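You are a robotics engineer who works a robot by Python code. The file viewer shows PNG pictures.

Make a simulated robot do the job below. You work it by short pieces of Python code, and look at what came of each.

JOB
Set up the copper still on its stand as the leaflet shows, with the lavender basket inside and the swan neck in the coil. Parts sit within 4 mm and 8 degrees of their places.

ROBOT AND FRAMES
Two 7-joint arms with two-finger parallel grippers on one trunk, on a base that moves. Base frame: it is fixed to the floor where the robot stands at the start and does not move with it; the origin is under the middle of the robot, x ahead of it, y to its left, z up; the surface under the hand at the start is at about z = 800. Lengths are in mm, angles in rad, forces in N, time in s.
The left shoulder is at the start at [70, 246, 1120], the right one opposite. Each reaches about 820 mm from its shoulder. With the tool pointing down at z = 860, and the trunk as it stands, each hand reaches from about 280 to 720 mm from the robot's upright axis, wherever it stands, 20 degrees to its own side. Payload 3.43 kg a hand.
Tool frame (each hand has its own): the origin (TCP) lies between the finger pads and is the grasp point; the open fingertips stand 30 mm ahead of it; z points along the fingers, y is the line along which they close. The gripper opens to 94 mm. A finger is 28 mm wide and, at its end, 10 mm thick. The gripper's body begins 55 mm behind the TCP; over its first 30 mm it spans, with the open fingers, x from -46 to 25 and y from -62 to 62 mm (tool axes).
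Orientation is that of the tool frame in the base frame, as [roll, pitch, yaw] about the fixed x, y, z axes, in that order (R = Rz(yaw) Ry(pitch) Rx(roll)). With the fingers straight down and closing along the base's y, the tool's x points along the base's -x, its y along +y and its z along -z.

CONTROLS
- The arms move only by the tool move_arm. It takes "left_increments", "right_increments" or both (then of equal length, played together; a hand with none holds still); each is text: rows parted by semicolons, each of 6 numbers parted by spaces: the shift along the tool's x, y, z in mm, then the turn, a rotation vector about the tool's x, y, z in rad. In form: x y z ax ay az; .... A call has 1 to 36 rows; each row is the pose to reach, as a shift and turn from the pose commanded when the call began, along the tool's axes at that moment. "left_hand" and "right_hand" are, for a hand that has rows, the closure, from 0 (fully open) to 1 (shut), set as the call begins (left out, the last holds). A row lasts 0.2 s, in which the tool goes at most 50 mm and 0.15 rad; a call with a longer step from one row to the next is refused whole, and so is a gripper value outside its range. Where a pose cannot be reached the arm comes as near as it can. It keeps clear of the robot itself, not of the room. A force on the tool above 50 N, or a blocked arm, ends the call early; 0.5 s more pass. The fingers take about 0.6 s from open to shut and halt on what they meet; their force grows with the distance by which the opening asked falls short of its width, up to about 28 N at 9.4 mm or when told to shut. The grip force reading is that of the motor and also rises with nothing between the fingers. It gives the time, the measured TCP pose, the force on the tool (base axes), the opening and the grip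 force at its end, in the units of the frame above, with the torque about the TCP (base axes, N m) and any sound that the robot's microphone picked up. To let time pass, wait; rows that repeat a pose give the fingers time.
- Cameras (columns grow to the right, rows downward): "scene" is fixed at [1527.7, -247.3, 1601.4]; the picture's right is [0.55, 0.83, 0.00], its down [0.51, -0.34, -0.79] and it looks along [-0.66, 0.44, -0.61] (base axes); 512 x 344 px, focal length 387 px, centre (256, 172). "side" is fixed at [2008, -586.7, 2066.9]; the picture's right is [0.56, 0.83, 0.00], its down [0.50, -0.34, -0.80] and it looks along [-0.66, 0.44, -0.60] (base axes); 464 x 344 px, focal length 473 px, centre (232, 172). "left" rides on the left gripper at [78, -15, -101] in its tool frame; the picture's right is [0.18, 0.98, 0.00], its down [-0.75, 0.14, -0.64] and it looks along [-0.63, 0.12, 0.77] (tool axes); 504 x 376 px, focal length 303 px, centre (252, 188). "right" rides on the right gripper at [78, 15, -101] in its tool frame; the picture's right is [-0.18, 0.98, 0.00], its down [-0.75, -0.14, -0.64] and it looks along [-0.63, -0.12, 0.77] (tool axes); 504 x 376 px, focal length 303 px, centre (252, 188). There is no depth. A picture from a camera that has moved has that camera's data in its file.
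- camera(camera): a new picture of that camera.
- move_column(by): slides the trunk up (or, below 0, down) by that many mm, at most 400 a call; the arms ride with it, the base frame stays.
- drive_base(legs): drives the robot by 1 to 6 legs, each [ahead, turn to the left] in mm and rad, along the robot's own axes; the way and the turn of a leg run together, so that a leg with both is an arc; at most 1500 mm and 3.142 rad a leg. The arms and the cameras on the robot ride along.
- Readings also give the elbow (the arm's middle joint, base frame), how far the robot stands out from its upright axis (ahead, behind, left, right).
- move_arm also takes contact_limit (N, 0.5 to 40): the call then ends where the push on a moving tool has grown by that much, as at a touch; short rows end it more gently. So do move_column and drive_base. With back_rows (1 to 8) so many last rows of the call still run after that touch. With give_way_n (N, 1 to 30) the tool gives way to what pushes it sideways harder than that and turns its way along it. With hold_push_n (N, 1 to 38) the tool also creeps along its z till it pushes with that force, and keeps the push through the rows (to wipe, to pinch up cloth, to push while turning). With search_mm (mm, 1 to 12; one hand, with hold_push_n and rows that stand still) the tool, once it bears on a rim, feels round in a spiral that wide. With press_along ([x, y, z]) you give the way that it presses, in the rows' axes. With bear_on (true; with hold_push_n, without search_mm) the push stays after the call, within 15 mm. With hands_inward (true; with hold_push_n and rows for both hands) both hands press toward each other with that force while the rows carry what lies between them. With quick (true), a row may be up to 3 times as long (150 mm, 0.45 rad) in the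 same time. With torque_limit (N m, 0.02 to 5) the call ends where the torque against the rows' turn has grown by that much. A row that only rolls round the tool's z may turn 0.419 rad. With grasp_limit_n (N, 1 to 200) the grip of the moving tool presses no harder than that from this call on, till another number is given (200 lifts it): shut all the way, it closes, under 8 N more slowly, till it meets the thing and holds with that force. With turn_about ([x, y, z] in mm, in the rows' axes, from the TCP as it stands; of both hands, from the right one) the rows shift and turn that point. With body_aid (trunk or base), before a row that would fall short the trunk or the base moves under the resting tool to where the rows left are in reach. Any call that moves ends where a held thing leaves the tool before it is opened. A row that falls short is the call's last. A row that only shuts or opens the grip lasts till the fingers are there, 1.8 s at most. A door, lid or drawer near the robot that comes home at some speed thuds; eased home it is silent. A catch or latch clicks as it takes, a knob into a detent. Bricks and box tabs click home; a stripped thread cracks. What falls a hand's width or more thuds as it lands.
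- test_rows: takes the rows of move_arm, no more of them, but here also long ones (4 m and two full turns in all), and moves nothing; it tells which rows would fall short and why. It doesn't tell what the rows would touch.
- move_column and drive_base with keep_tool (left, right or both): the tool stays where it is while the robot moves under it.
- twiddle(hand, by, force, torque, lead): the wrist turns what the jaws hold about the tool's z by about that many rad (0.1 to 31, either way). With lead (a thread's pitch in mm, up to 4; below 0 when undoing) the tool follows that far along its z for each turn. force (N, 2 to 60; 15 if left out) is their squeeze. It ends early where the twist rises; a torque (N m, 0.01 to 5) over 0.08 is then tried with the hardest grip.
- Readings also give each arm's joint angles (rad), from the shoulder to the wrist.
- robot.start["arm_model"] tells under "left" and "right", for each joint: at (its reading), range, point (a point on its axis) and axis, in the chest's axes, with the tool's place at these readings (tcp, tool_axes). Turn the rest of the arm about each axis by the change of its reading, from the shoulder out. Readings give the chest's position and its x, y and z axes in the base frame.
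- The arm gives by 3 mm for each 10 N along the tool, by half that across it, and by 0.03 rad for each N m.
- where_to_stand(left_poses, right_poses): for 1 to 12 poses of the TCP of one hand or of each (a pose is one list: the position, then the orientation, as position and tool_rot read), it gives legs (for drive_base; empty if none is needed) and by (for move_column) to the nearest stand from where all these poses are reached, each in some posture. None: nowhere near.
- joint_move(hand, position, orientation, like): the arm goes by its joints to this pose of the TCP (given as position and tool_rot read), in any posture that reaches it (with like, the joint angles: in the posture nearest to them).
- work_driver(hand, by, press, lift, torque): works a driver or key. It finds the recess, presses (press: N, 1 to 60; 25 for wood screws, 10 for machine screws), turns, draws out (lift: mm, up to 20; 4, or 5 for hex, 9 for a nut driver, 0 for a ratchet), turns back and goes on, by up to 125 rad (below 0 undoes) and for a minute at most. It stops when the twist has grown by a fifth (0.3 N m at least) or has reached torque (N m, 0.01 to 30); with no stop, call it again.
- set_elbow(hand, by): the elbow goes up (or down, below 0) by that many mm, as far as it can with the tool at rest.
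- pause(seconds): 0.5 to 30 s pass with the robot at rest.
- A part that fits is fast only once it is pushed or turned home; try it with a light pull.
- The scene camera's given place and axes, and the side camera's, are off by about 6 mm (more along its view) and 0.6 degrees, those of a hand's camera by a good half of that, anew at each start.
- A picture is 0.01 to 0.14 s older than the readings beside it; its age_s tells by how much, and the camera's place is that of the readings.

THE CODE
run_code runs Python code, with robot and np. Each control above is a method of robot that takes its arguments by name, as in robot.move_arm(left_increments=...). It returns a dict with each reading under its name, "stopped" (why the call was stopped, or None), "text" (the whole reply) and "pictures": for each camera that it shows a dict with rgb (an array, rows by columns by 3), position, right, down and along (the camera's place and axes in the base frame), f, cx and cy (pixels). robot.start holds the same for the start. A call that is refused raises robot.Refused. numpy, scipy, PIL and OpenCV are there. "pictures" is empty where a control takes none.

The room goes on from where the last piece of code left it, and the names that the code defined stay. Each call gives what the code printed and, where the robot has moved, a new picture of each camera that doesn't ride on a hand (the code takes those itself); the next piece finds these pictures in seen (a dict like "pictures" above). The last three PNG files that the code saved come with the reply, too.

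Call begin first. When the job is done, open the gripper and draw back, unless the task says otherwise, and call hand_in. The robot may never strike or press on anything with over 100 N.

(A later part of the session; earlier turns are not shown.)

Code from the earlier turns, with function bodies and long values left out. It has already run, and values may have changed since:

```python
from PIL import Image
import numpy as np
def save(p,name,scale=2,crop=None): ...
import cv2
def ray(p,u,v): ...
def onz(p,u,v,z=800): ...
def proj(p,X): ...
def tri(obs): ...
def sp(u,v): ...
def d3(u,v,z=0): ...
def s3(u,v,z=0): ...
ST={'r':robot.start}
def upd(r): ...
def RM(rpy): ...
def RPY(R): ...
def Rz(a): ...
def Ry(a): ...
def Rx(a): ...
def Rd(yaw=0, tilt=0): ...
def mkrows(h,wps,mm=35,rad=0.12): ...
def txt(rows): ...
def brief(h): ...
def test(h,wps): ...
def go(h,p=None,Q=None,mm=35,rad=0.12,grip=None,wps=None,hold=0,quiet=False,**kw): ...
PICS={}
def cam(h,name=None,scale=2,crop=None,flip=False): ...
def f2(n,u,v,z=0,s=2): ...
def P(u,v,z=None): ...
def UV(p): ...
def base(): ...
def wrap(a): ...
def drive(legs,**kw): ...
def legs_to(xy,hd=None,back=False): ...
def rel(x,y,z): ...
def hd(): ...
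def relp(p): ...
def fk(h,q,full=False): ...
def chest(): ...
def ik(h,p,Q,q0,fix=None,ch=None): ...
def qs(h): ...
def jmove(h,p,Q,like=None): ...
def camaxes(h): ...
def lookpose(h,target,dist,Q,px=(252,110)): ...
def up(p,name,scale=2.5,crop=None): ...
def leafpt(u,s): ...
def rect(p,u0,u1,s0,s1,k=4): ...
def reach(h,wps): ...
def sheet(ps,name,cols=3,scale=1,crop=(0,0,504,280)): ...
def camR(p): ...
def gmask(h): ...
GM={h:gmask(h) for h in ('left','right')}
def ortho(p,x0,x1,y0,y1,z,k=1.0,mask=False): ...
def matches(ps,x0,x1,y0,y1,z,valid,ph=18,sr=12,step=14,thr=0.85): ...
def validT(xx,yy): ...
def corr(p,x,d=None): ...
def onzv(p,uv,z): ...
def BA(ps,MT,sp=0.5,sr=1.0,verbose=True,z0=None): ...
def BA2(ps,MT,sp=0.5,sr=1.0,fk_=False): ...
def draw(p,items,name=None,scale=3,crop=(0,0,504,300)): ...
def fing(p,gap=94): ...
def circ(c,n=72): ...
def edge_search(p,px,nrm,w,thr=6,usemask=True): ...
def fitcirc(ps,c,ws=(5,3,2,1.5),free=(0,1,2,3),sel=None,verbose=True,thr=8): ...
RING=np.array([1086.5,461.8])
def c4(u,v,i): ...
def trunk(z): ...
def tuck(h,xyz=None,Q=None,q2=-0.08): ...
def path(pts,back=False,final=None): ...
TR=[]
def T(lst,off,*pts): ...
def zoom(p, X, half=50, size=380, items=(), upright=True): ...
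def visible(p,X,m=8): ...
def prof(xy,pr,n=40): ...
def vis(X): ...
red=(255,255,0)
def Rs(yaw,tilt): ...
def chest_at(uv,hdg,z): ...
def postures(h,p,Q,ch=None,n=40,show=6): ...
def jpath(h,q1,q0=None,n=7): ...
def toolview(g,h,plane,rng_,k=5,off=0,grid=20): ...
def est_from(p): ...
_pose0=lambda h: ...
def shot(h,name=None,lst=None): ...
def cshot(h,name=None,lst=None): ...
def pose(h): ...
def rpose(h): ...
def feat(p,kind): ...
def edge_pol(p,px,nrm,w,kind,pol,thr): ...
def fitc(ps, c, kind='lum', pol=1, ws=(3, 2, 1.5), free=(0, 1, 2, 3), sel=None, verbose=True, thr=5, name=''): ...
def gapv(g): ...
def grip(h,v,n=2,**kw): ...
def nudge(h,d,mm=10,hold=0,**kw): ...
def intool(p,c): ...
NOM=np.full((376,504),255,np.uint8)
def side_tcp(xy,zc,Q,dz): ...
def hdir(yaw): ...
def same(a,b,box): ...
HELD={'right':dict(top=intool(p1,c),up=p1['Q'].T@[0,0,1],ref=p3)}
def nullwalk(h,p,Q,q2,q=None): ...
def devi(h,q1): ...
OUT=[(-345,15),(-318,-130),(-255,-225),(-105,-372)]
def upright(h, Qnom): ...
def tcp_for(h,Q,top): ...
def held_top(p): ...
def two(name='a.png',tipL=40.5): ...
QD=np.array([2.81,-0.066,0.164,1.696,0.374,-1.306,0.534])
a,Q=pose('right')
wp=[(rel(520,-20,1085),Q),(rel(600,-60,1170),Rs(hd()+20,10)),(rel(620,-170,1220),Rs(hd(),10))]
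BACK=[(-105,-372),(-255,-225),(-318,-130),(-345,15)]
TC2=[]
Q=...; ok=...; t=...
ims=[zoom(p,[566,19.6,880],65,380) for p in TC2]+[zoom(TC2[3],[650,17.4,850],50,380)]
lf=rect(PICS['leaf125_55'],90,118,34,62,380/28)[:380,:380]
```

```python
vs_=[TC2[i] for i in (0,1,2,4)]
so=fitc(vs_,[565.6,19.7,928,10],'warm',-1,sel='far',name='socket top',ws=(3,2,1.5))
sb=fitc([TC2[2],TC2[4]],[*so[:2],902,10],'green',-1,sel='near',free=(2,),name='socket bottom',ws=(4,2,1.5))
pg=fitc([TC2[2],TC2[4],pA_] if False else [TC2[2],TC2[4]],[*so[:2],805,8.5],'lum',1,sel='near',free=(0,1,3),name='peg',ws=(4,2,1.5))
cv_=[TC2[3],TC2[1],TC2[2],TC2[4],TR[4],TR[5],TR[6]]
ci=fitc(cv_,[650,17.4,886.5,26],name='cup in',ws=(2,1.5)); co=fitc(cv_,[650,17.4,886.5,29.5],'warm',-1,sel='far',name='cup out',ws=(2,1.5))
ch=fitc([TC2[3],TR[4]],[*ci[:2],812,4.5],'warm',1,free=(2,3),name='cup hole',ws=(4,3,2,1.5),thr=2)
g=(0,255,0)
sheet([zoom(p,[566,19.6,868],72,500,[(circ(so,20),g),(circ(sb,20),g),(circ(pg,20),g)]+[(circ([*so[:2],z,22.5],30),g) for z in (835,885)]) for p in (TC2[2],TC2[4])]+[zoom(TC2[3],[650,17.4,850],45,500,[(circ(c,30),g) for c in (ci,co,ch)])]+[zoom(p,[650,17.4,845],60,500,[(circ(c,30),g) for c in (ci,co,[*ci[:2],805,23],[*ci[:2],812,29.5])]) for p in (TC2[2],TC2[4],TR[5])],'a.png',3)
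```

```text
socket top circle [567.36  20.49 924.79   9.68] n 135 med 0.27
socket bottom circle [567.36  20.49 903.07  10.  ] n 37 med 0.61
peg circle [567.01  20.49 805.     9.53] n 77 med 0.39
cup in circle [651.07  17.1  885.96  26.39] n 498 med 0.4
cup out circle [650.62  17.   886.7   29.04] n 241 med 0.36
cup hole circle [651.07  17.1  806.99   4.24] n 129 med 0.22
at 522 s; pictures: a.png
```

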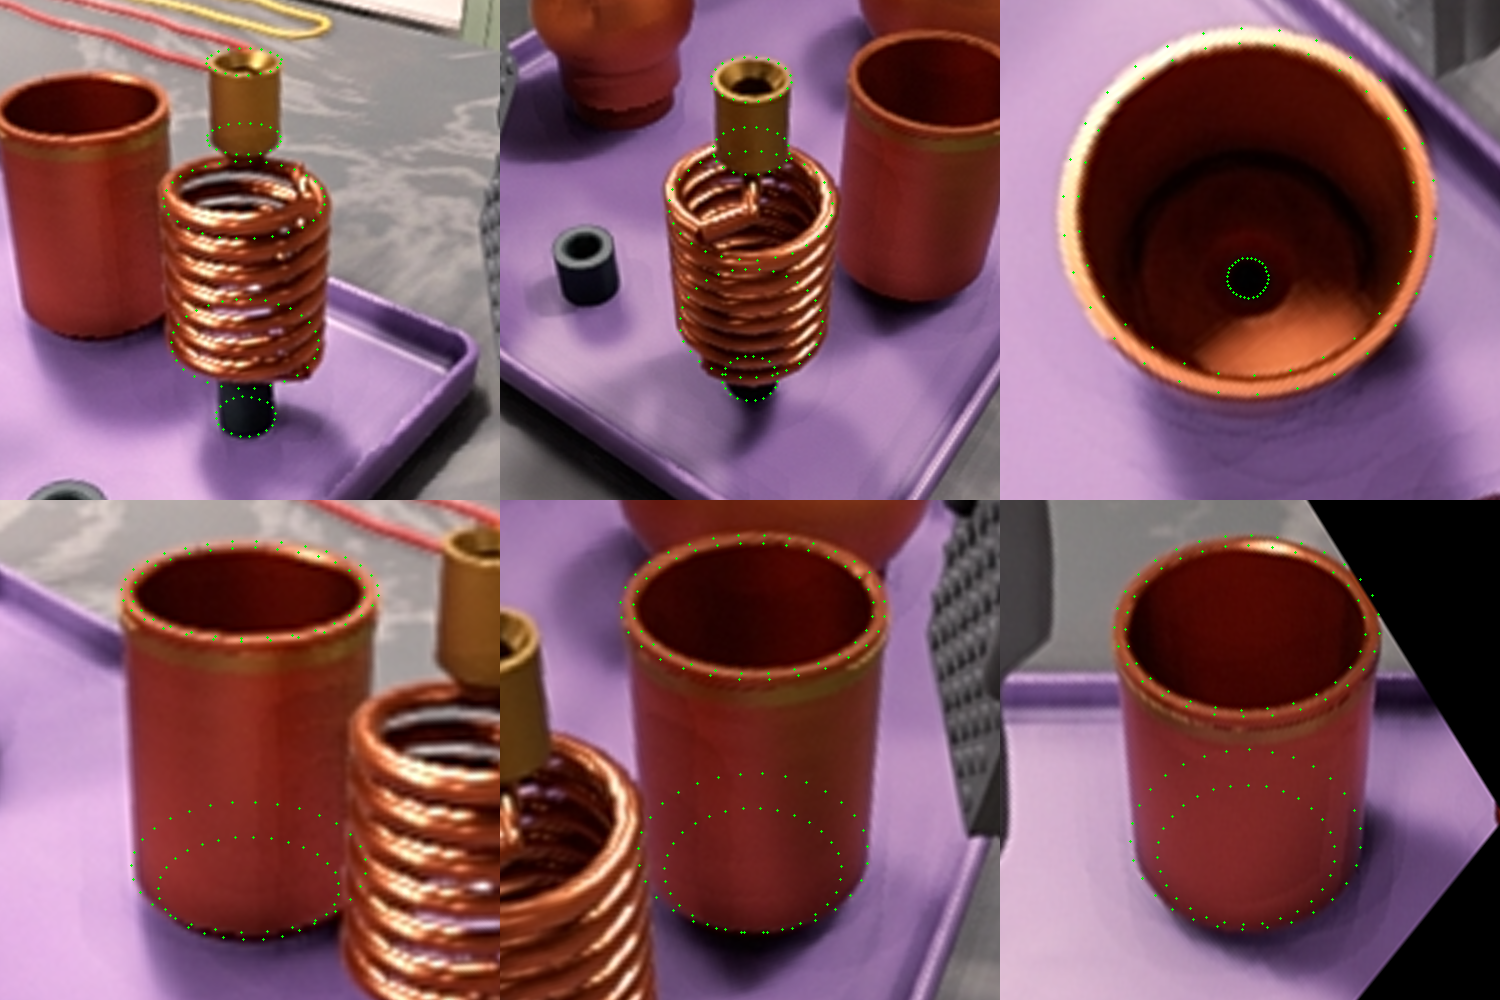

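```python
Qc=Rd(-50)
go('left',wps=[(np.r_[567.3,20.5,1000],Qc),(np.r_[567.3,20.5,965],Qc)],mm=20,grip=gapv(44),hold=2)
p=cshot('left'); p['mask']=NOM
c=fitc([p],so,'warm',-1,free=(0,1),sel='far',ws=(5,3,2,1.5))
r=go('left',np.r_[c[:2],933.5],Qc,mm=6,contact_limit=4)
p=cshot('left'); p['mask']=NOM
c=fitc([p],so,'warm',-1,free=(0,1),sel='far',ws=(6,3,2,1.5)); print(intool(p,c))
draw(p,[(circ(c,24),g),(fing(p,p['gap']),(0,255,0))],'a.png',4,(100,20,400,240));
```

```text
left t 525.4 p [568.7, 20.6, 964.0] rot [-3.139, 0.002, 2.271] F [-0.6, -0.5, 0.9] T [0.01, 0.0, -0.01] gap 44.1 gf 0.0 stopped None
  >> ["left joints allow a turn about the tool's z of: [3.84, -3.316]", 'stops so far: 4']
 circle [565.86  20.98 924.79   9.68] n 40 med 0.49
left t 527.2 p [564.2, 21.1, 934.7] rot [-3.139, 0.002, 2.271] F [-0.3, 0.2, -0.2] T [0.0, -0.02, 0.0] gap 44.1 gf 0.1 stopped None
  >> ["left joints allow a turn about the tool's z of: [3.84, -3.316]", 'stops so far: 4']
 circle [566.85  20.68 924.79   9.68] n 33 med 0.14
[-2.02  1.65  8.96]
at 527 s; pictures: scene, side, a.png
```

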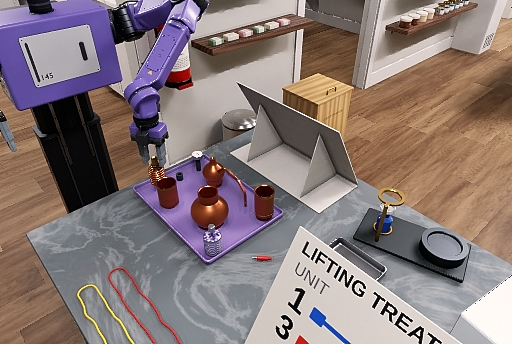

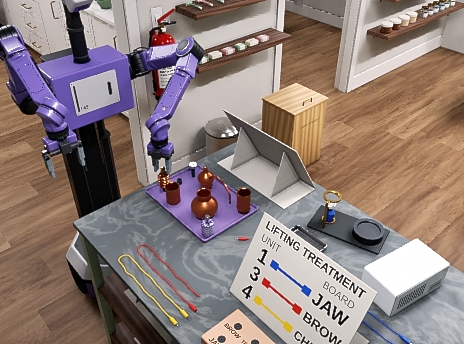

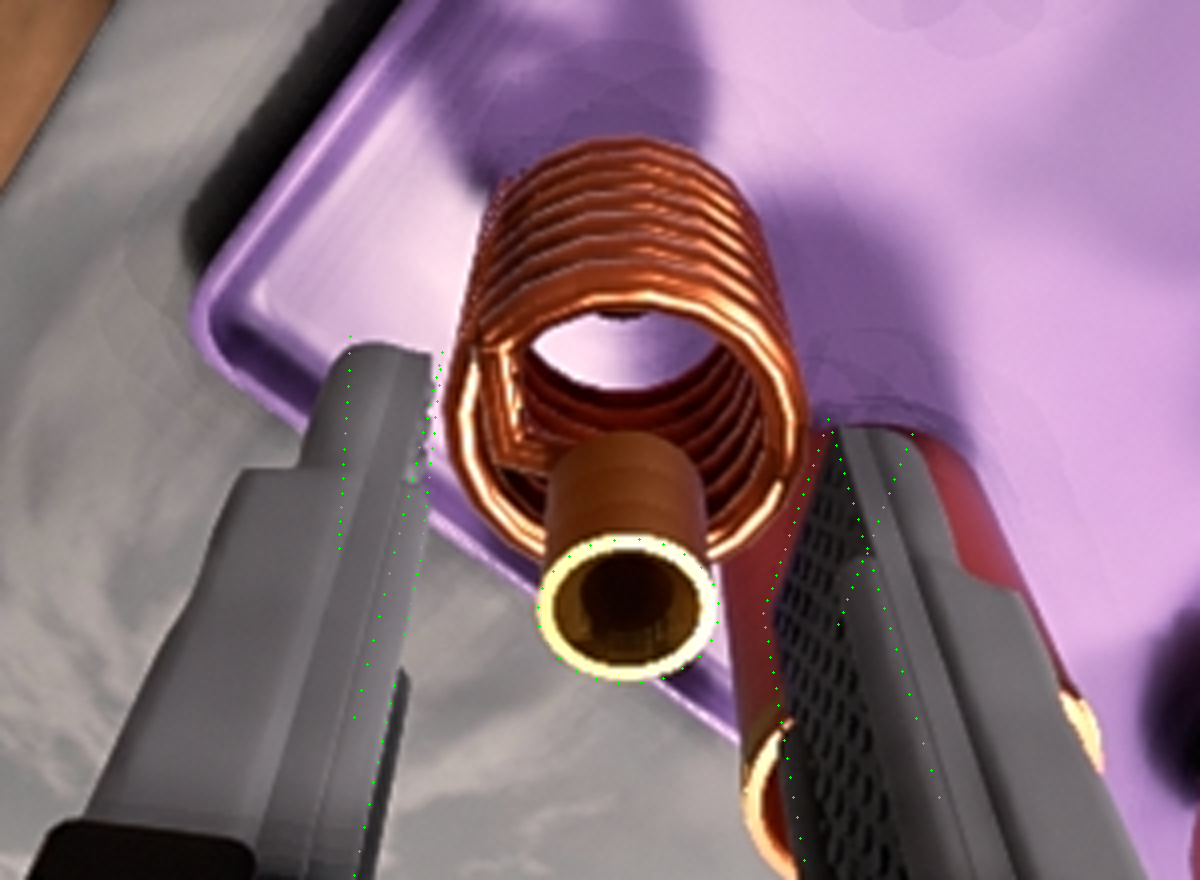

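```python
def centre(h,c,kind,pol,want,sel=None,axes=(1,1,0),ws=(6,3,2,1.5),tol=0.6,n=3,zfree=False):
    for i in range(n):
        p=cshot(h); p['mask']=NOM if 'use_mask' not in ST else GM[h]
        c=fitc([p],c,kind,pol,free=(0,1),sel=sel,ws=ws,verbose=False); e=(intool(p,c)-want)*np.array(axes); print('in tool',intool(p,c))
        if np.linalg.norm(e)<tol or i==n-1: break
        nudge(h,p['Q']@e,hold=2,quiet=True)
    return c,p
c,p=centre('left',c,'warm',-1,np.zeros(3),'far')
grip('left',1.0,n=8,grasp_limit_n=22); p1=cshot('left'); p1['mask']=NOM; GC0=pose('left')
nudge('left',[0,0,5],mm=1.5,hold=2,contact_limit=6); p2=cshot('left')
box=(235,60,280,190); s=same(p1,p2,box); print(s)
if abs(s[0])+abs(s[1])<4:
    r=nudge('left',[0,0,30],mm=3,contact_limit=6)
    if not r['stopped']: nudge('left',[0,0,60],mm=10,hold=2)
p3=cshot('left'); print(same(p1,p3,box))
sheet([p,p1,p3],'a.png',3,1.6,(100,30,400,250))
```

```text
in tool [-1.92  1.65  8.96]
in tool [-0.5  -0.05  9.54]
left t 530.5 p [567.6, 20.7, 934.3] rot [-3.139, 0.002, 2.271] F [-0.5, -0.3, 0.4] T [0.0, 0.05, -0.02] gap 18.4 gf 22.3 stopped None
  >> ["left joints allow a turn about the tool's z of: [3.84, -3.316]", 'stops so far: 4']
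left t 531.9 p [568.3, 21.8, 939.0] rot [-3.139, 0.002, 2.271] F [0.0, 0.0, -0.3] T [0.01, -0.02, 0.01] gap 18.4 gf 22.1 stopped None
  >> ["left joints allow a turn about the tool's z of: [3.84, -3.316]", 'stops so far: 4']
(np.int64(0), np.int64(0), 0.98)
left t 534.5 p [566.8, 22.1, 968.3] rot [-3.139, 0.0, 2.271] F [-0.8, -0.4, -0.7] T [-0.02, -0.02, 0.01] gap 18.4 gf 22.4 stopped None
  >> ["left joints allow a turn about the tool's z of: [3.84, -3.316]", 'stops so far: 4']
left t 536.2 p [565.6, 21.1, 1029.3] rot [-3.139, 0.002, 2.271] F [0.4, -0.8, -1.6] T [0.0, 0.0, -0.02] gap 18.4 gf 22.5 stopped None
  >> ["left joints allow a turn about the tool's z of: [4.363, -3.491]", 'stops so far: 4']
(np.int64(0), np.int64(0), 0.89)
at 536 s; pictures: scene, side, a.png
```

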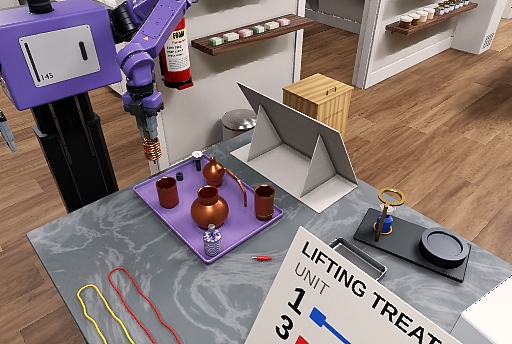

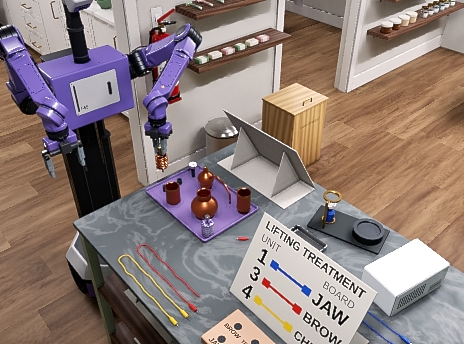

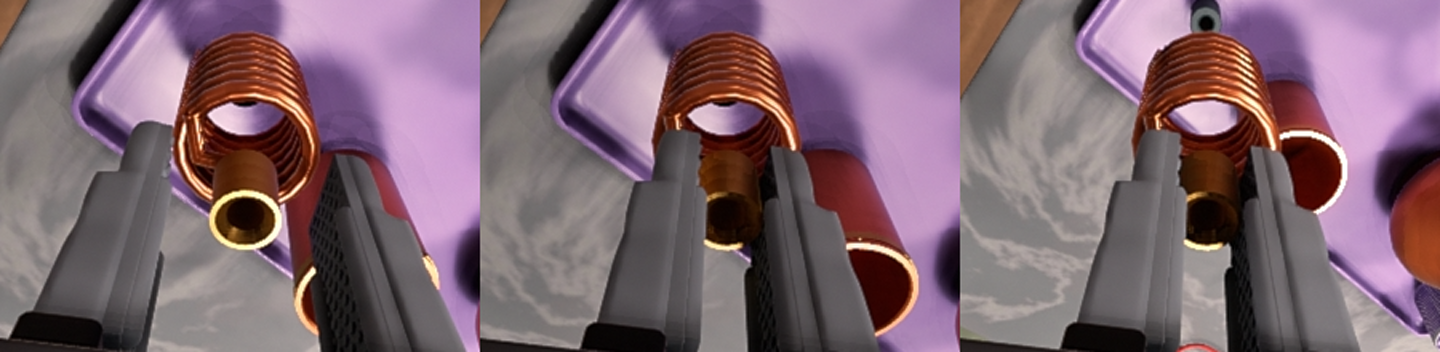

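```python
HELD['left']=dict(top=np.array([-0.5,0,9.3]),up=GC0[1].T@[0,0,1],ref=p3,box=box,yaw0=-50)
go('left',rel(520,120,1150),Rd(-50),mm=20)
def side_look(hs,target,yaw,tilt=60,dist=280):
    Q=Rd(yaw,tilt); pp=lookpose(hs,target,dist,Q,(252,100)); ok,t=reach(hs,[(pp,Q)]); print(relp(pp),ok or t[:200])
    if ok: go(hs,pp,Q,hold=2,quiet=True); print('elbow',relp(ST['r'][hs+'_elbow']))
    return ok
ok=side_look('right',rel(520,120,1070),hd()+70)
SV=[]
for yw in (-50,-5,40):
    go('left',rel(520,120,1150),Rd(yw),quiet=True,hold=2)
    pr=cshot('right'); pr['mask']=NOM; pr['other']=pose('left'); SV.append(pr)
def inhand(h,pr,pts): a,Q=pr['other']; return a+np.array(pts)@Q.T
def axis_pts(h,L,step=6): return [HELD[h]['top']-HELD[h]['up']*s for s in np.arange(0,L+.1,step)]
sheet([zoom(pr,rel(520,120,1080),75,500,[(inhand('left',pr,axis_pts('left',120)),g)]) for pr in SV],'a.png',3)
```

```text
left t 538.3 p [638.0, 68.2, 1148.1] rot [3.139, -0.002, 2.27] F [-0.1, -0.5, -0.8] T [0.03, -0.03, 0.01] gap 18.4 gf 22.3 stopped None
  >> ["left joints allow a turn about the tool's z of: [4.189, -3.491]", 'stops so far: 4']
[ 463.38  -19.28 1118.96] True
elbow [ 238.66 -442.01 1329.7 ]
at 546 s; pictures: scene, side, a.png
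```

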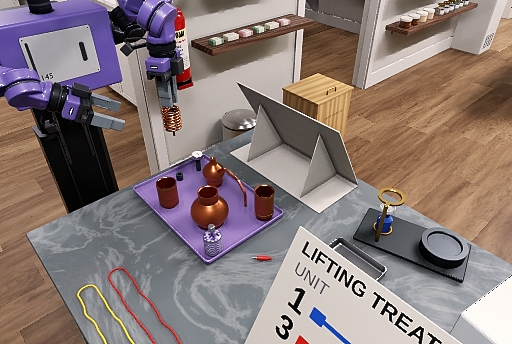

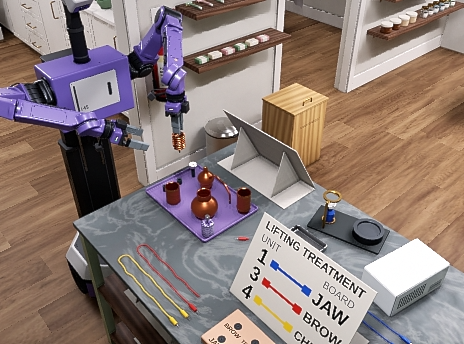

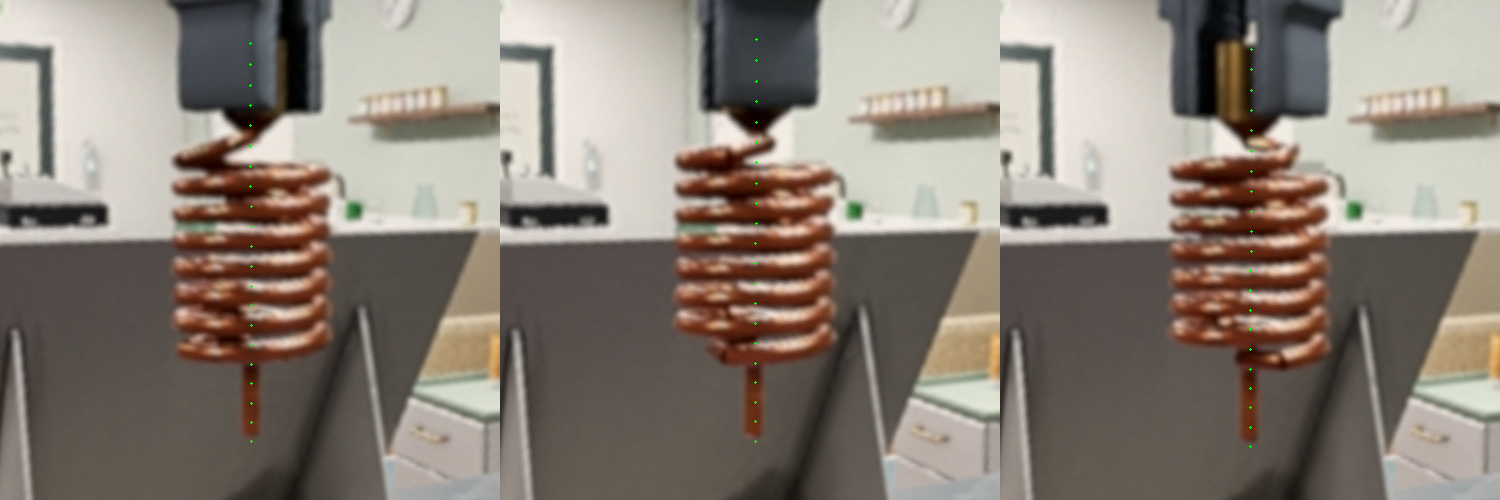

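```python
go('left',rel(500,230,1170),Rd(hd()-20),mm=25,quiet=True)
go('right',rel(480,-120,1120),Rd(hd()),quiet=True)
upd(robot.set_elbow(hand='right',by=60))
Qc=Rd(8); CUP=np.array([650.9,17.1,886.2,26.3])
go('right',wps=[(np.r_[CUP[:2],1000],Qc),(np.r_[CUP[:2],930],Qc)],mm=20,grip=gapv(80),hold=2)
print(qs('right'),UV(ST['r']['right_elbow']),ST['r']['right_elbow'][2])
p=cshot('right'); p['mask']=NOM
c=fitc([p],CUP,'lum',1,free=(0,1),ws=(5,3,2,1.5))
draw(p,[(circ(c,36),g),(fing(p,p['gap']),(0,255,0))],'a.png',3,(50,20,450,260));
```

```text
right t 556.3 p [649.7, 17.0, 929.7] rot [-3.139, -0.002, -3.003] F [0.4, -0.5, 0.2] T [-0.03, 0.01, 0.03] gap 79.7 gf 0.0 stopped None
  >> ["right joints allow a turn about the tool's z of: [0.873, -4.712]", 'stops so far: 4']
[ 1.93 -0.26  0.71  1.09 -0.36 -1.2   1.23] [-30.96 754.13] 1273.4
 circle [650.47  18.18 886.2   26.3 ] n 71 med 0.39
at 556 s; pictures: scene, side, a.png
```

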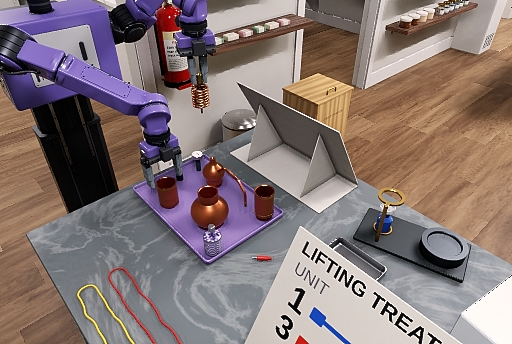

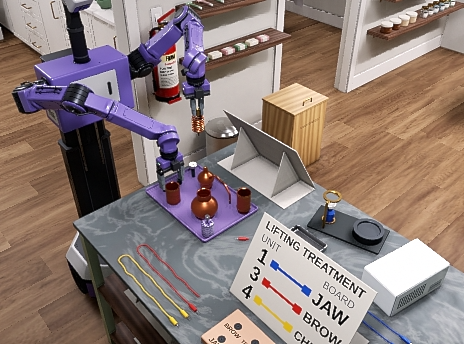

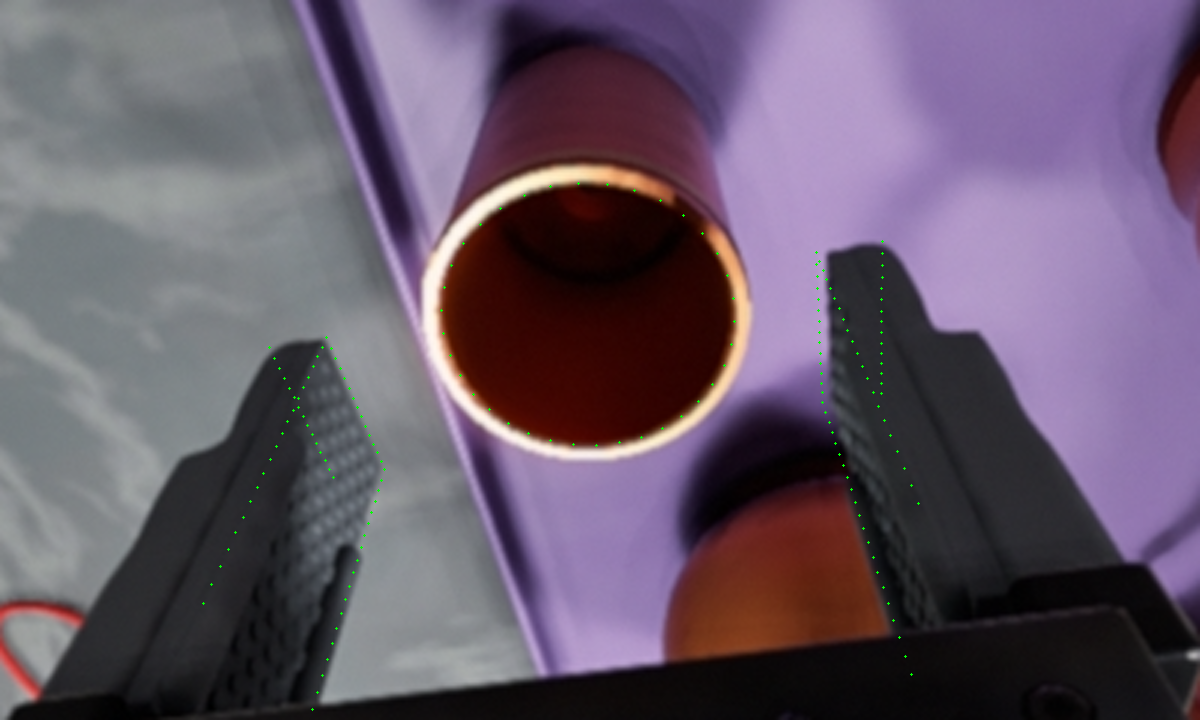

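```python
r=go('right',np.r_[c[:2],894],Qc,mm=6,contact_limit=4)
c,p=centre('right',c,'lum',1,np.zeros(3))
def take(h,box,limit=20,up1=5,up2=30,up3=60,cl=8):
    grip(h,1.0,n=8,grasp_limit_n=limit); p1=cshot(h); p1['mask']=NOM; g0=ST['r'][h+'_finger_gap']
    nudge(h,[0,0,up1],mm=1.5,hold=2); p2=cshot(h); s=same(p1,p2,box); print(s)
    if abs(s[0])+abs(s[1])<4 and abs(ST['r'][h+'_finger_gap']-g0)<1:
        r=nudge(h,[0,0,up2],mm=3,contact_limit=cl)
        if not r['stopped'] and up3: nudge(h,[0,0,up3],mm=10,hold=2)
    p3=cshot(h); p3['mask']=NOM; print(same(p1,p3,box)); return p1,p3
box=(215,85,275,125)
p1,p3=take('right',box,22)
c1=fitc([p1],c,'lum',1,free=(0,1),ws=(4,2,1.5)); print(intool(p1,c1))
HELD['right']=dict(top=intool(p1,c1),up=p1['Q'].T@[0,0,1],ref=p3,box=box)
sheet([p,p1,p3],'a.png',3,1.6,(100,30,400,250))
```

```text
right t 558.4 p [649.6, 18.5, 892.6] rot [-3.139, -0.002, -3.003] F [-0.5, 0.3, -0.4] T [-0.03, 0.02, -0.03] gap 79.7 gf 0.1 stopped None
  >> ["right joints allow a turn about the tool's z of: [1.047, -4.538]", 'stops so far: 4']
in tool [ 0.89 -0.11  7.13]
in tool [ 0.07 -0.58  6.06]
right t 561.7 p [648.8, 17.7, 891.9] rot [3.139, 0.001, -3.0] F [-0.1, -0.7, 0.2] T [-0.04, 0.01, 0.01] gap 57.1 gf 22.7 stopped None
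  >> ["right joints allow a turn about the tool's z of: [1.047, -4.538]", 'stops so far: 4']
right t 563.0 p [649.0, 17.7, 896.9] rot [3.139, 0.002, -3.0] F [0.3, 0.4, -2.2] T [0.01, 0.0, 0.01] gap 57.1 gf 21.4 stopped None
  >> ["right joints allow a turn about the tool's z of: [1.047, -4.538]", 'stops so far: 4']
(np.int64(0), np.int64(0), 1.0)
right t 565.7 p [650.3, 17.5, 927.5] rot [3.139, 0.002, -3.002] F [-0.1, -0.2, -2.0] T [-0.01, 0.03, -0.01] gap 57.1 gf 22.6 stopped None
  >> ["right joints allow a turn about the tool's z of: [1.047, -4.712]", 'stops so far: 4']
right t 567.4 p [649.7, 18.6, 987.9] rot [3.139, 0.002, -3.0] F [0.4, 0.0, -0.7] T [-0.03, -0.01, 0.0] gap 57.1 gf 22.4 stopped None
  >> ["right joints allow a turn about the tool's z of: [1.047, -4.712]", 'stops so far: 4']
(np.int64(-1), np.int64(0), 0.91)
 circle [647.64  19.37 886.2   26.3 ] n 37 med 0.52
[0.82 0.56 6.59]
at 567 s; pictures: scene, side, a.png
```

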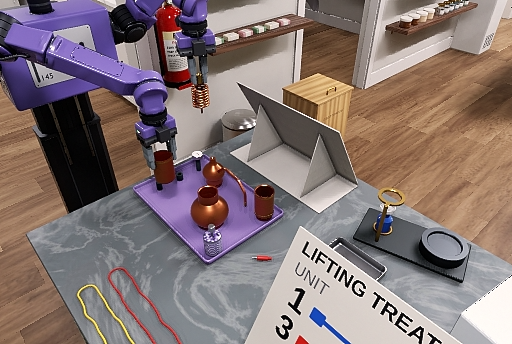

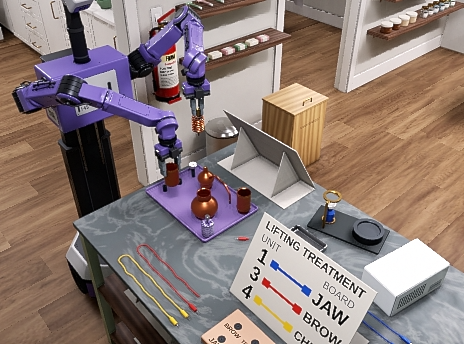

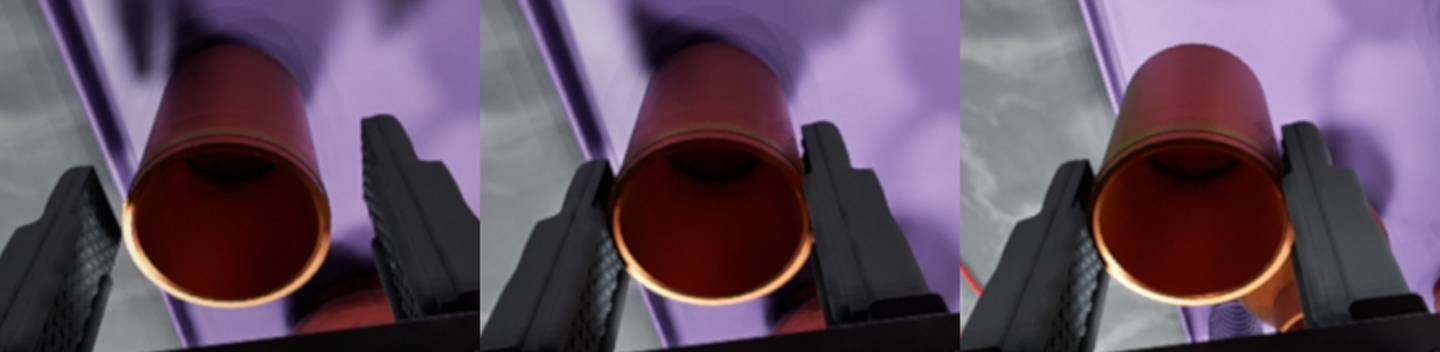

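```python
def tuck_elbow(h,lim=255):
    el=relp(ST['r'][h+'_elbow'])
    if abs(el[1])>330 or el[2]-ST['r']['chest position'][2]<200:
        upd(robot.set_elbow(hand=h,by=float(250-(el[2]-ST['r']['chest position'][2])))); el=relp(ST['r'][h+'_elbow'])
    if abs(el[1])>lim:
        a,Q=pose(h); q=nullwalk(h,a,Q,-0.08); dv=devi(h,q); print(h,qs(h),q,dv)
        if dv[0]<40: jmove(h,a,Q,q)
    print(h,'elbow',relp(ST['r'][h+'_elbow']),ST['r']['stands out'])
def check_held():
    for h in ('left','right'):
        if HELD.get(h): print(h,'gap',ST['r'][h+'_finger_gap'],same(HELD[h]['ref'],cshot(h),HELD[h]['box']))
go('right',wps=[(pose('right')[0]+[0,0,100],None),(rel(510,-170,1170),Rd(hd()))],mm=20,quiet=True)
go('left',rel(520,170,1185),Rd(hd()),mm=20,quiet=True)
trunk(1250)
tuck_elbow('left'); tuck_elbow('right',330); check_held(); print(pose('left')[0],pose('right')[0])
```

```text
chest [135.8, -118.4, 1250.0]
left [ 2.72  0.19  0.38  1.55  0.1  -1.49  0.82] [ 2.78 -0.08  0.12  1.55  0.45 -1.45  0.54] (np.float64(4.917739367877612), np.float64(1.1944873166799796))
left t 576.7 p [630.9, 116.9, 1233.0] rot [-3.141, 0.002, -3.026] F [0.3, -0.3, -0.8] T [0.01, 0.0, -0.02] gap 18.4 gf 22.7 stopped None
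  >> ['stops so far: 4']
[2.782, -0.075, 0.133, 1.55, 0.442, -1.449, 0.553] [ 195.6   217.48 1506.8 ] [578.0, 272.0, 309.0, 438.0]
left elbow [ 195.6   217.48 1506.8 ] [578.0, 272.0, 309.0, 438.0]
right elbow [ 209.19 -304.11 1499.8 ] [578.0, 272.0, 309.0, 367.0]
left gap 18.4 (np.int64(0), np.int64(0), 0.64)
right gap 57.1 (np.int64(0), np.int64(0), 0.96)
[ 631.29  117.91 1232.84] [ 661.99 -218.89 1220.15]
at 578 s; pictures: scene, side
```

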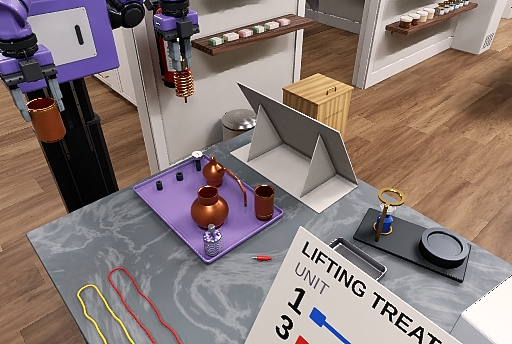

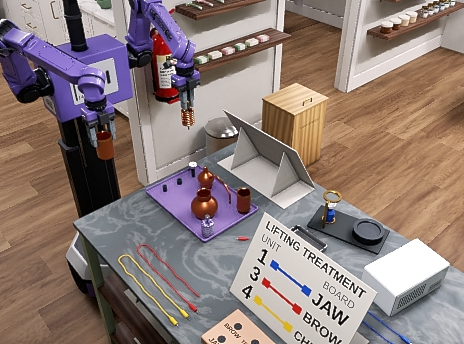

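```python
ok=path(OUT+[(670,-360)],final=-82); check_held()
```

```text
base [ 134.8 -120.2] uv [-360.63  595.81] hd 96.6 out [578.0, 272.0, 309.0, 369.0] stopped None ['stops so far: 4']
base [ 69.8 451. ] uv [-345.5    21.12] hd 96.9 out [576.0, 272.0, 309.0, 368.0] stopped None ['stops so far: 4']
base [ 75.2 603.3] uv [-318.96 -128.95] hd 87.8 out [580.0, 272.0, 309.0, 367.0] stopped None ['stops so far: 4']
base [126.6 711.1] uv [-253.06 -228.54] hd 64.9 out [583.0, 272.0, 309.0, 368.0] stopped None ['stops so far: 4']
base [252.8 871.3] uv [-105.79 -369.62] hd 51.3 out [581.0, 272.0, 309.0, 368.0] stopped None ['stops so far: 4']
base [255.2 870.7] uv [-103.5  -368.69] hd 7.4 out [578.0, 272.0, 309.0, 369.0] stopped None ['stops so far: 4']
base [1034.3  968.6] uv [ 681.65 -357.21] hd -81.8 out [577.0, 272.0, 309.0, 367.0] stopped None ['stops so far: 4']
left gap 18.4 (np.int64(0), np.int64(0), 0.82)
right gap 57.1 (np.int64(2), np.int64(0), 0.84)
at 606 s; pictures: scene, side
```

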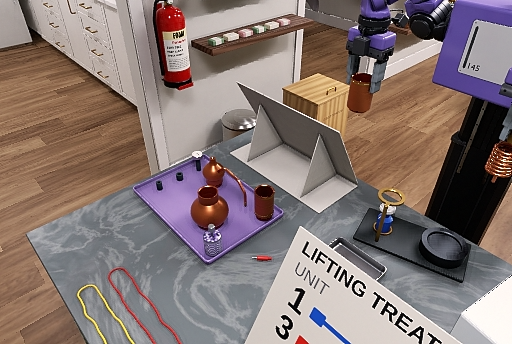

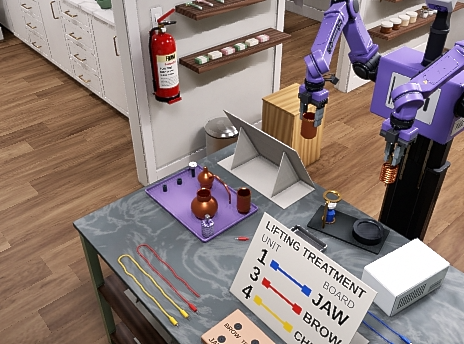

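```python
go('left',rel(480,260,1220),Rd(hd()),mm=20,quiet=True)
Qp=upright('right',Rd(-65)); t0=tcp_for('right',Qp,np.r_[RING,937+81.2+20])
go('right',wps=[(t0+[0,0,170],Qp),(t0+[0,0,40]+hdir(-65)*35,Qp)],mm=20,hold=2)
pa=cshot('right'); pa['mask']=NOM
go('right',t0,Qp,mm=10,hold=2); p=cshot('right'); p['mask']=NOM; print(held_top(p),qs('right'),ST['r']['right_elbow'])
it=[(circ([*RING,936.7,34.2],48),g),(circ([*RING,936.7,25.5],48),g)]
def held_it(p,prof_):
    h=p['h']; up=p['Q']@HELD[h]['up']; tp=held_top(p); e1=np.cross(up,[1,0,0]); e1/=np.linalg.norm(e1); e2=np.cross(up,e1); a=np.linspace(0,2*np.pi,48,endpoint=False)
    return [(tp-up*d+r*(np.outer(np.cos(a),e1)+np.outer(np.sin(a),e2)),red) for d,r in prof_]
Image.fromarray(np.vstack([draw(x,it+held_it(x,[(0,26.3),(75,29)]),None,4,(100,0,400,190)) for x in (pa,p)])).save('a.png')
```

```text
right t 610.8 p [1101.9, 429.2, 1085.1] rot [3.14, -0.001, 2.003] F [-0.5, -1.8, -1.5] T [0.0, 0.01, -0.01] gap 57.1 gf 21.6 stopped None
  >> ["right joints allow a turn about the tool's z of: [1.047, -4.887]", 'stops so far: 4']
right t 612.5 p [1083.5, 460.9, 1043.4] rot [3.138, -0.001, 2.013] F [-0.3, 0.0, -1.7] T [0.01, 0.0, 0.0] gap 57.1 gf 22.2 stopped None
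  >> ["right joints allow a turn about the tool's z of: [0.873, -4.538]", 'stops so far: 4']
[1083.78  461.67 1036.99] [ 2.31 -0.11  0.54  1.51 -0.14 -1.03  0.71] [878.9, 648.0, 1423.7]
at 613 s; pictures: scene, side, a.png
```

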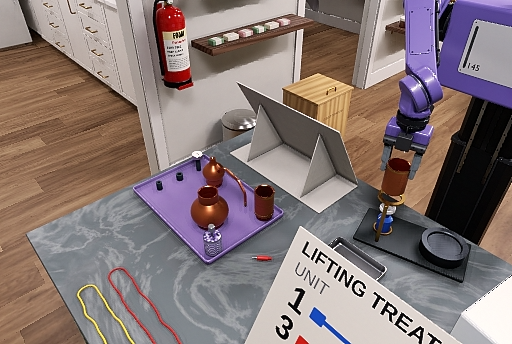

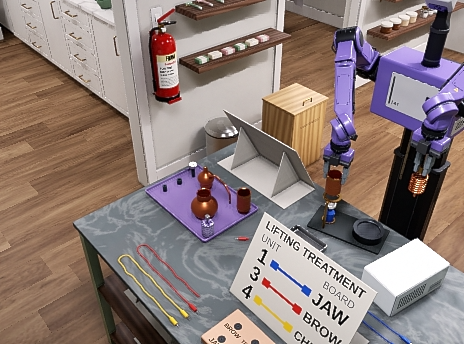

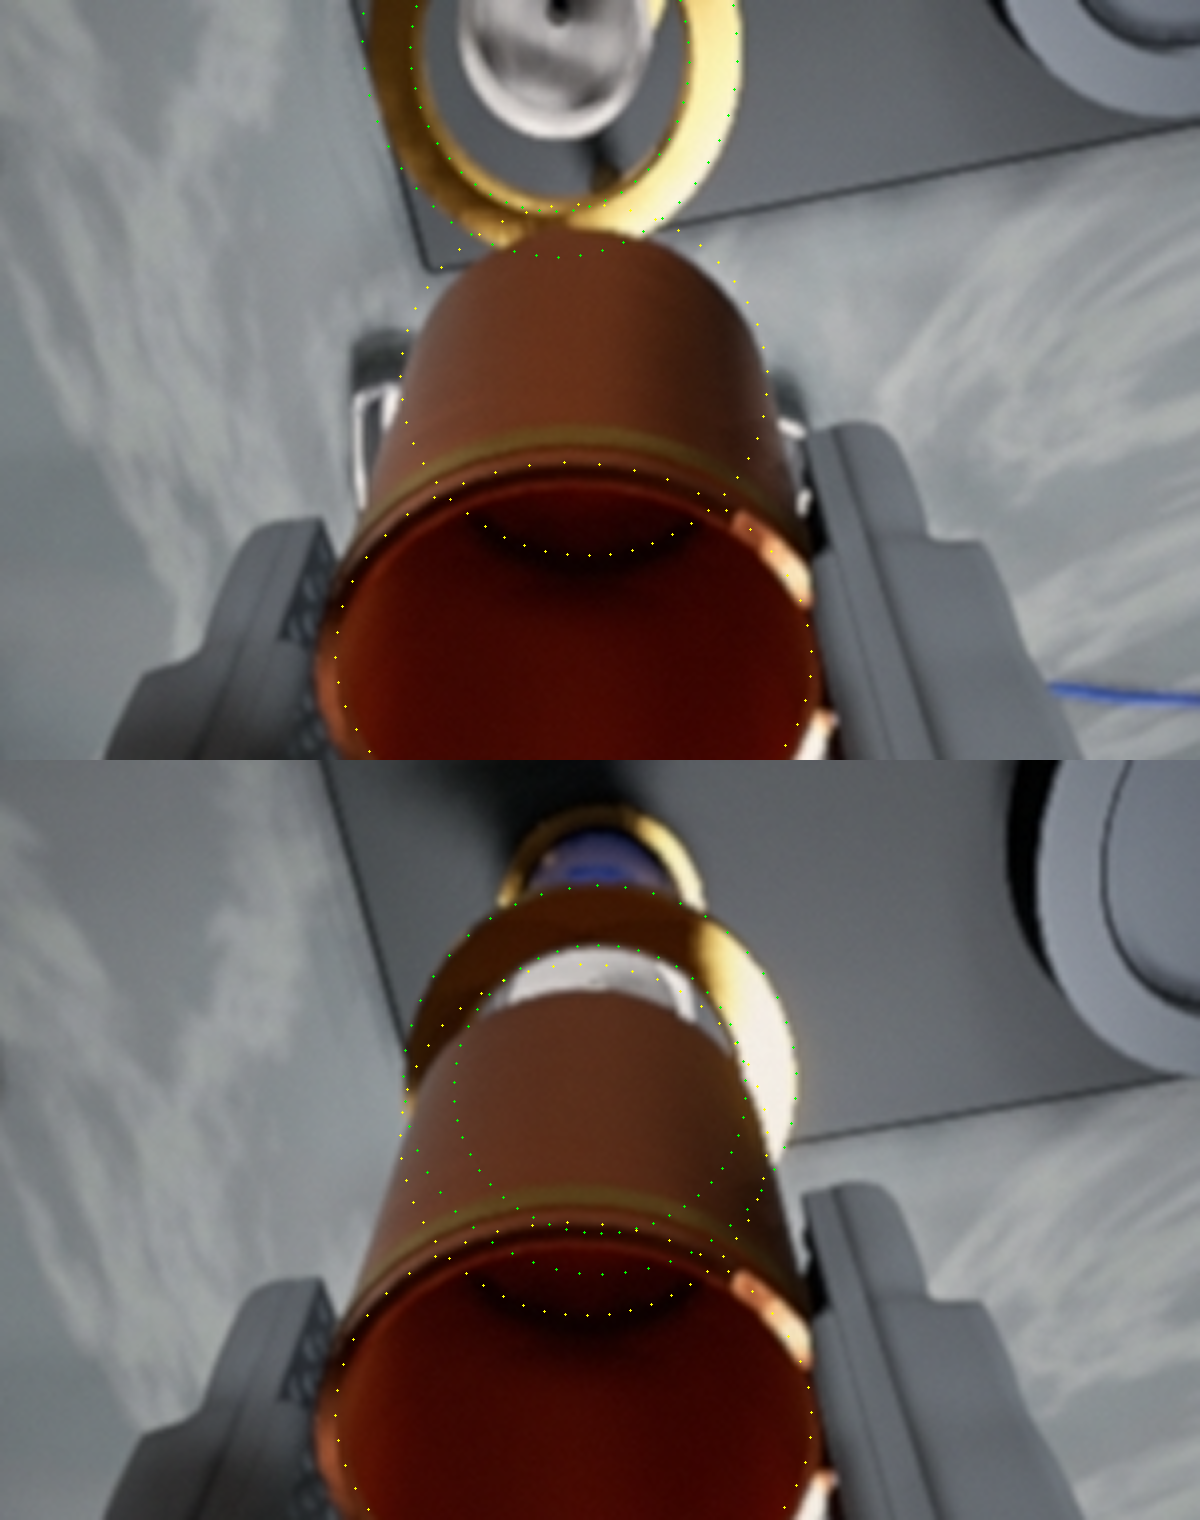

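```python
def edges_over(a,b,crop,scale=4):
    f=lambda p:cv2.resize(np.asarray(p['rgb']).astype(np.uint8)[crop[1]:crop[3],crop[0]:crop[2]],None,fx=scale,fy=scale,interpolation=cv2.INTER_CUBIC)
    A,B=f(a),f(b); e=cv2.Canny(cv2.GaussianBlur(A,(0,0),2.0),12,30,L2gradient=True); B=B.copy(); B[e>0]=(0,255,0); return B
Image.fromarray(np.vstack([draw(p1,held_it(p1,[(0,26.3),(75,29)]),None,4,(100,30,400,240)),edges_over(p3,pa,(100,30,400,240))])).save('a.png')
print(HELD['right']['up'],p1['Q'].T@[0,0,1])
```

```text
[-0.  0. -1.] [-0.  0. -1.]
at 613 s; pictures: a.png
```

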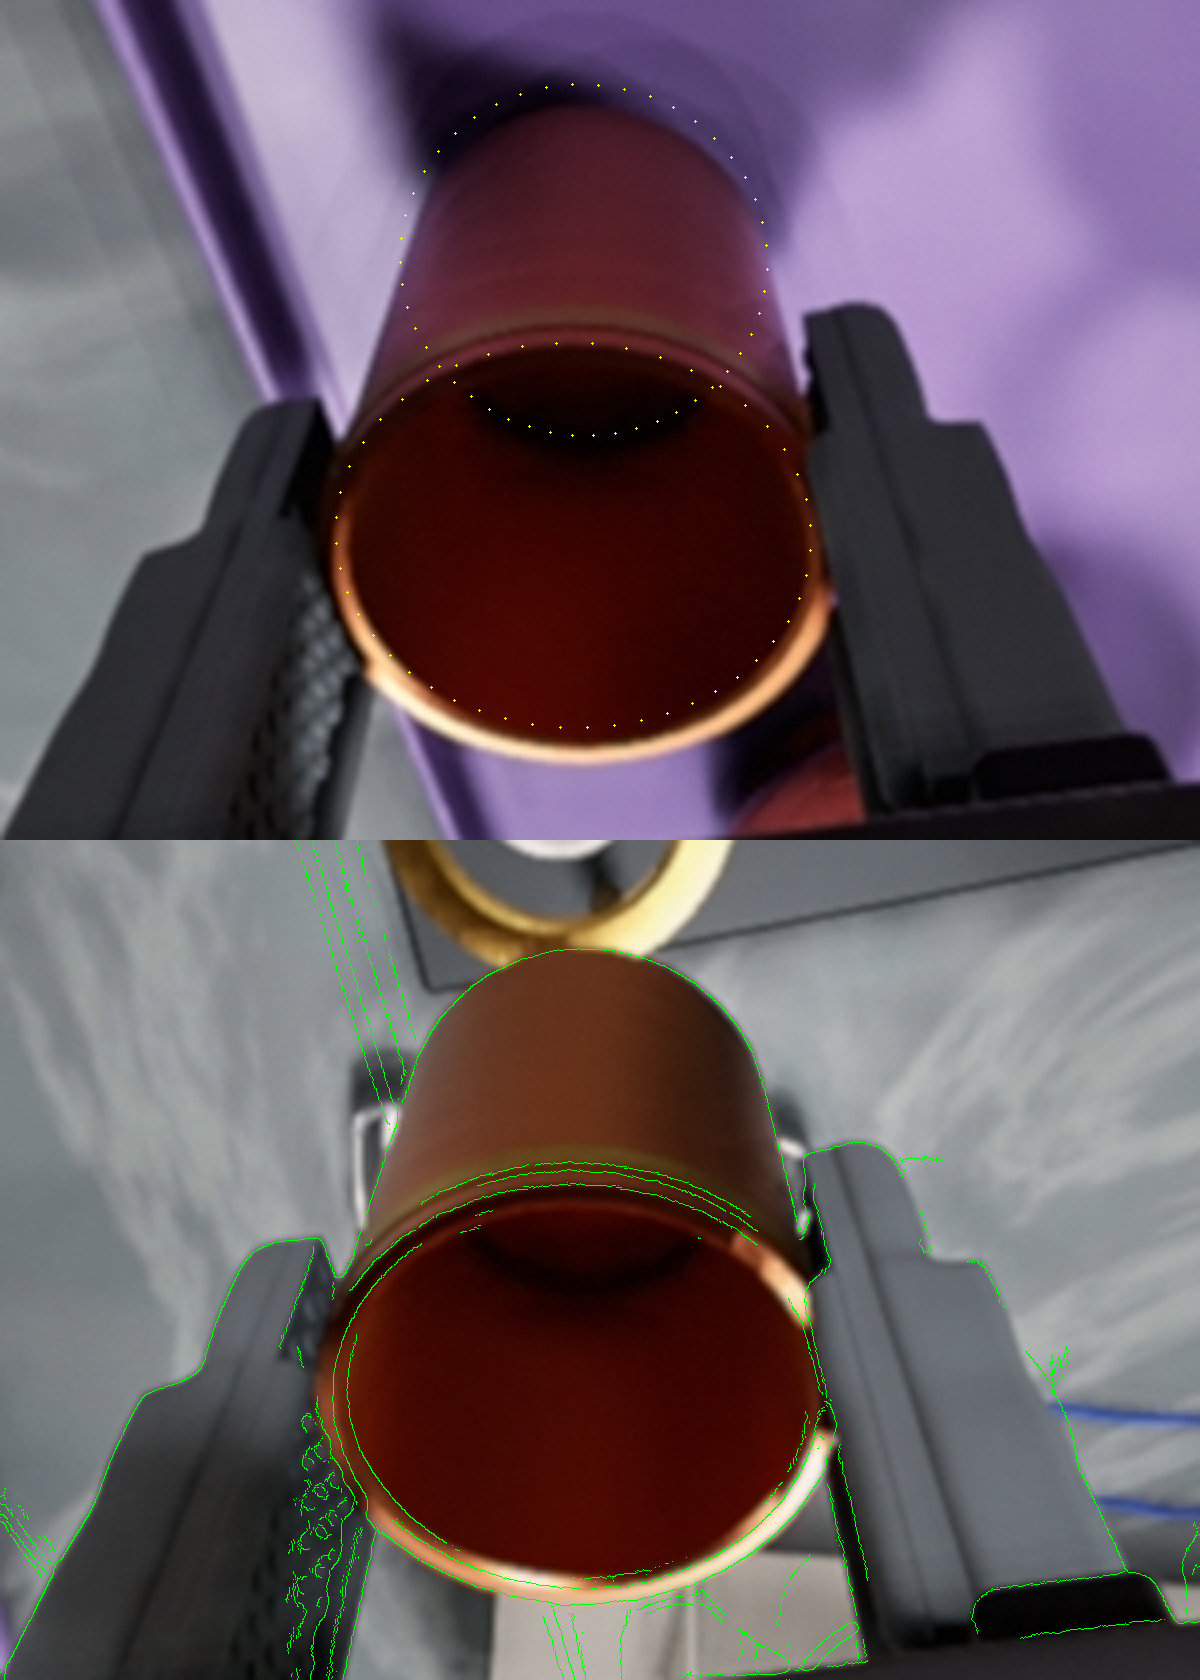

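```python
c0=np.r_[p1['tcp'][:2]+(p1['Q']@[-1.5,0,0])[:2],886.2,26.0]
ca=fitc([p1],c0,'lum',1,free=(0,1),ws=(3,2,1.5),sel='far'); print(intool(p1,ca))
cb=fitc([p1],[*ca[:3],29.3],'lum',-1,free=(0,1),ws=(3,2,1.5),sel='far'); print(intool(p1,cb))
cc=fitc([pa],[*held_top(pa)[:2]+(pa['Q']@[-2.5,-.5,0])[:2],held_top(pa)[2]-75,28.5],'warm',-1,free=(0,1,3),ws=(4,3,2,1.5),sel='near'); print(intool(pa,cc))
HELD['right']['top']=(intool(p1,ca)+intool(p1,cb))/2
rr=fitc([p],[*RING,936.7,34.2],'warm',-1,free=(0,1),sel='near',ws=(4,3,2,1.5),thr=10); ra=fitc([pa],[*RING,936.7,34.2],'warm',-1,free=(0,1),ws=(4,3,2,1.5),thr=10)
print(held_top(p))
draw(p,[(circ(rr,48),g)]+held_it(p,[(0,26.0),(75,28.5)]),'a.png',4,(100,0,400,230));
```

```text
circle [651.58  20.14 886.2   26.  ] n 40 med 0.32
[-3.19  0.77  6.59]
 circle [651.3   19.63 886.2   29.3 ] n 31 med 0.13
[-2.84  0.31  6.59]
 circle [1102.58  426.13 1004.3    29.3 ] n 29 med 0.25
[-3.5  -0.06 81.58]
 circle [1086.77  462.16  936.7    34.2 ] n 25 med 0.25
 circle [1087.84  461.76  936.7    34.2 ] n 30 med 0.13
[1085.39  458.2  1036.98]
at 613 s; pictures: a.png
```

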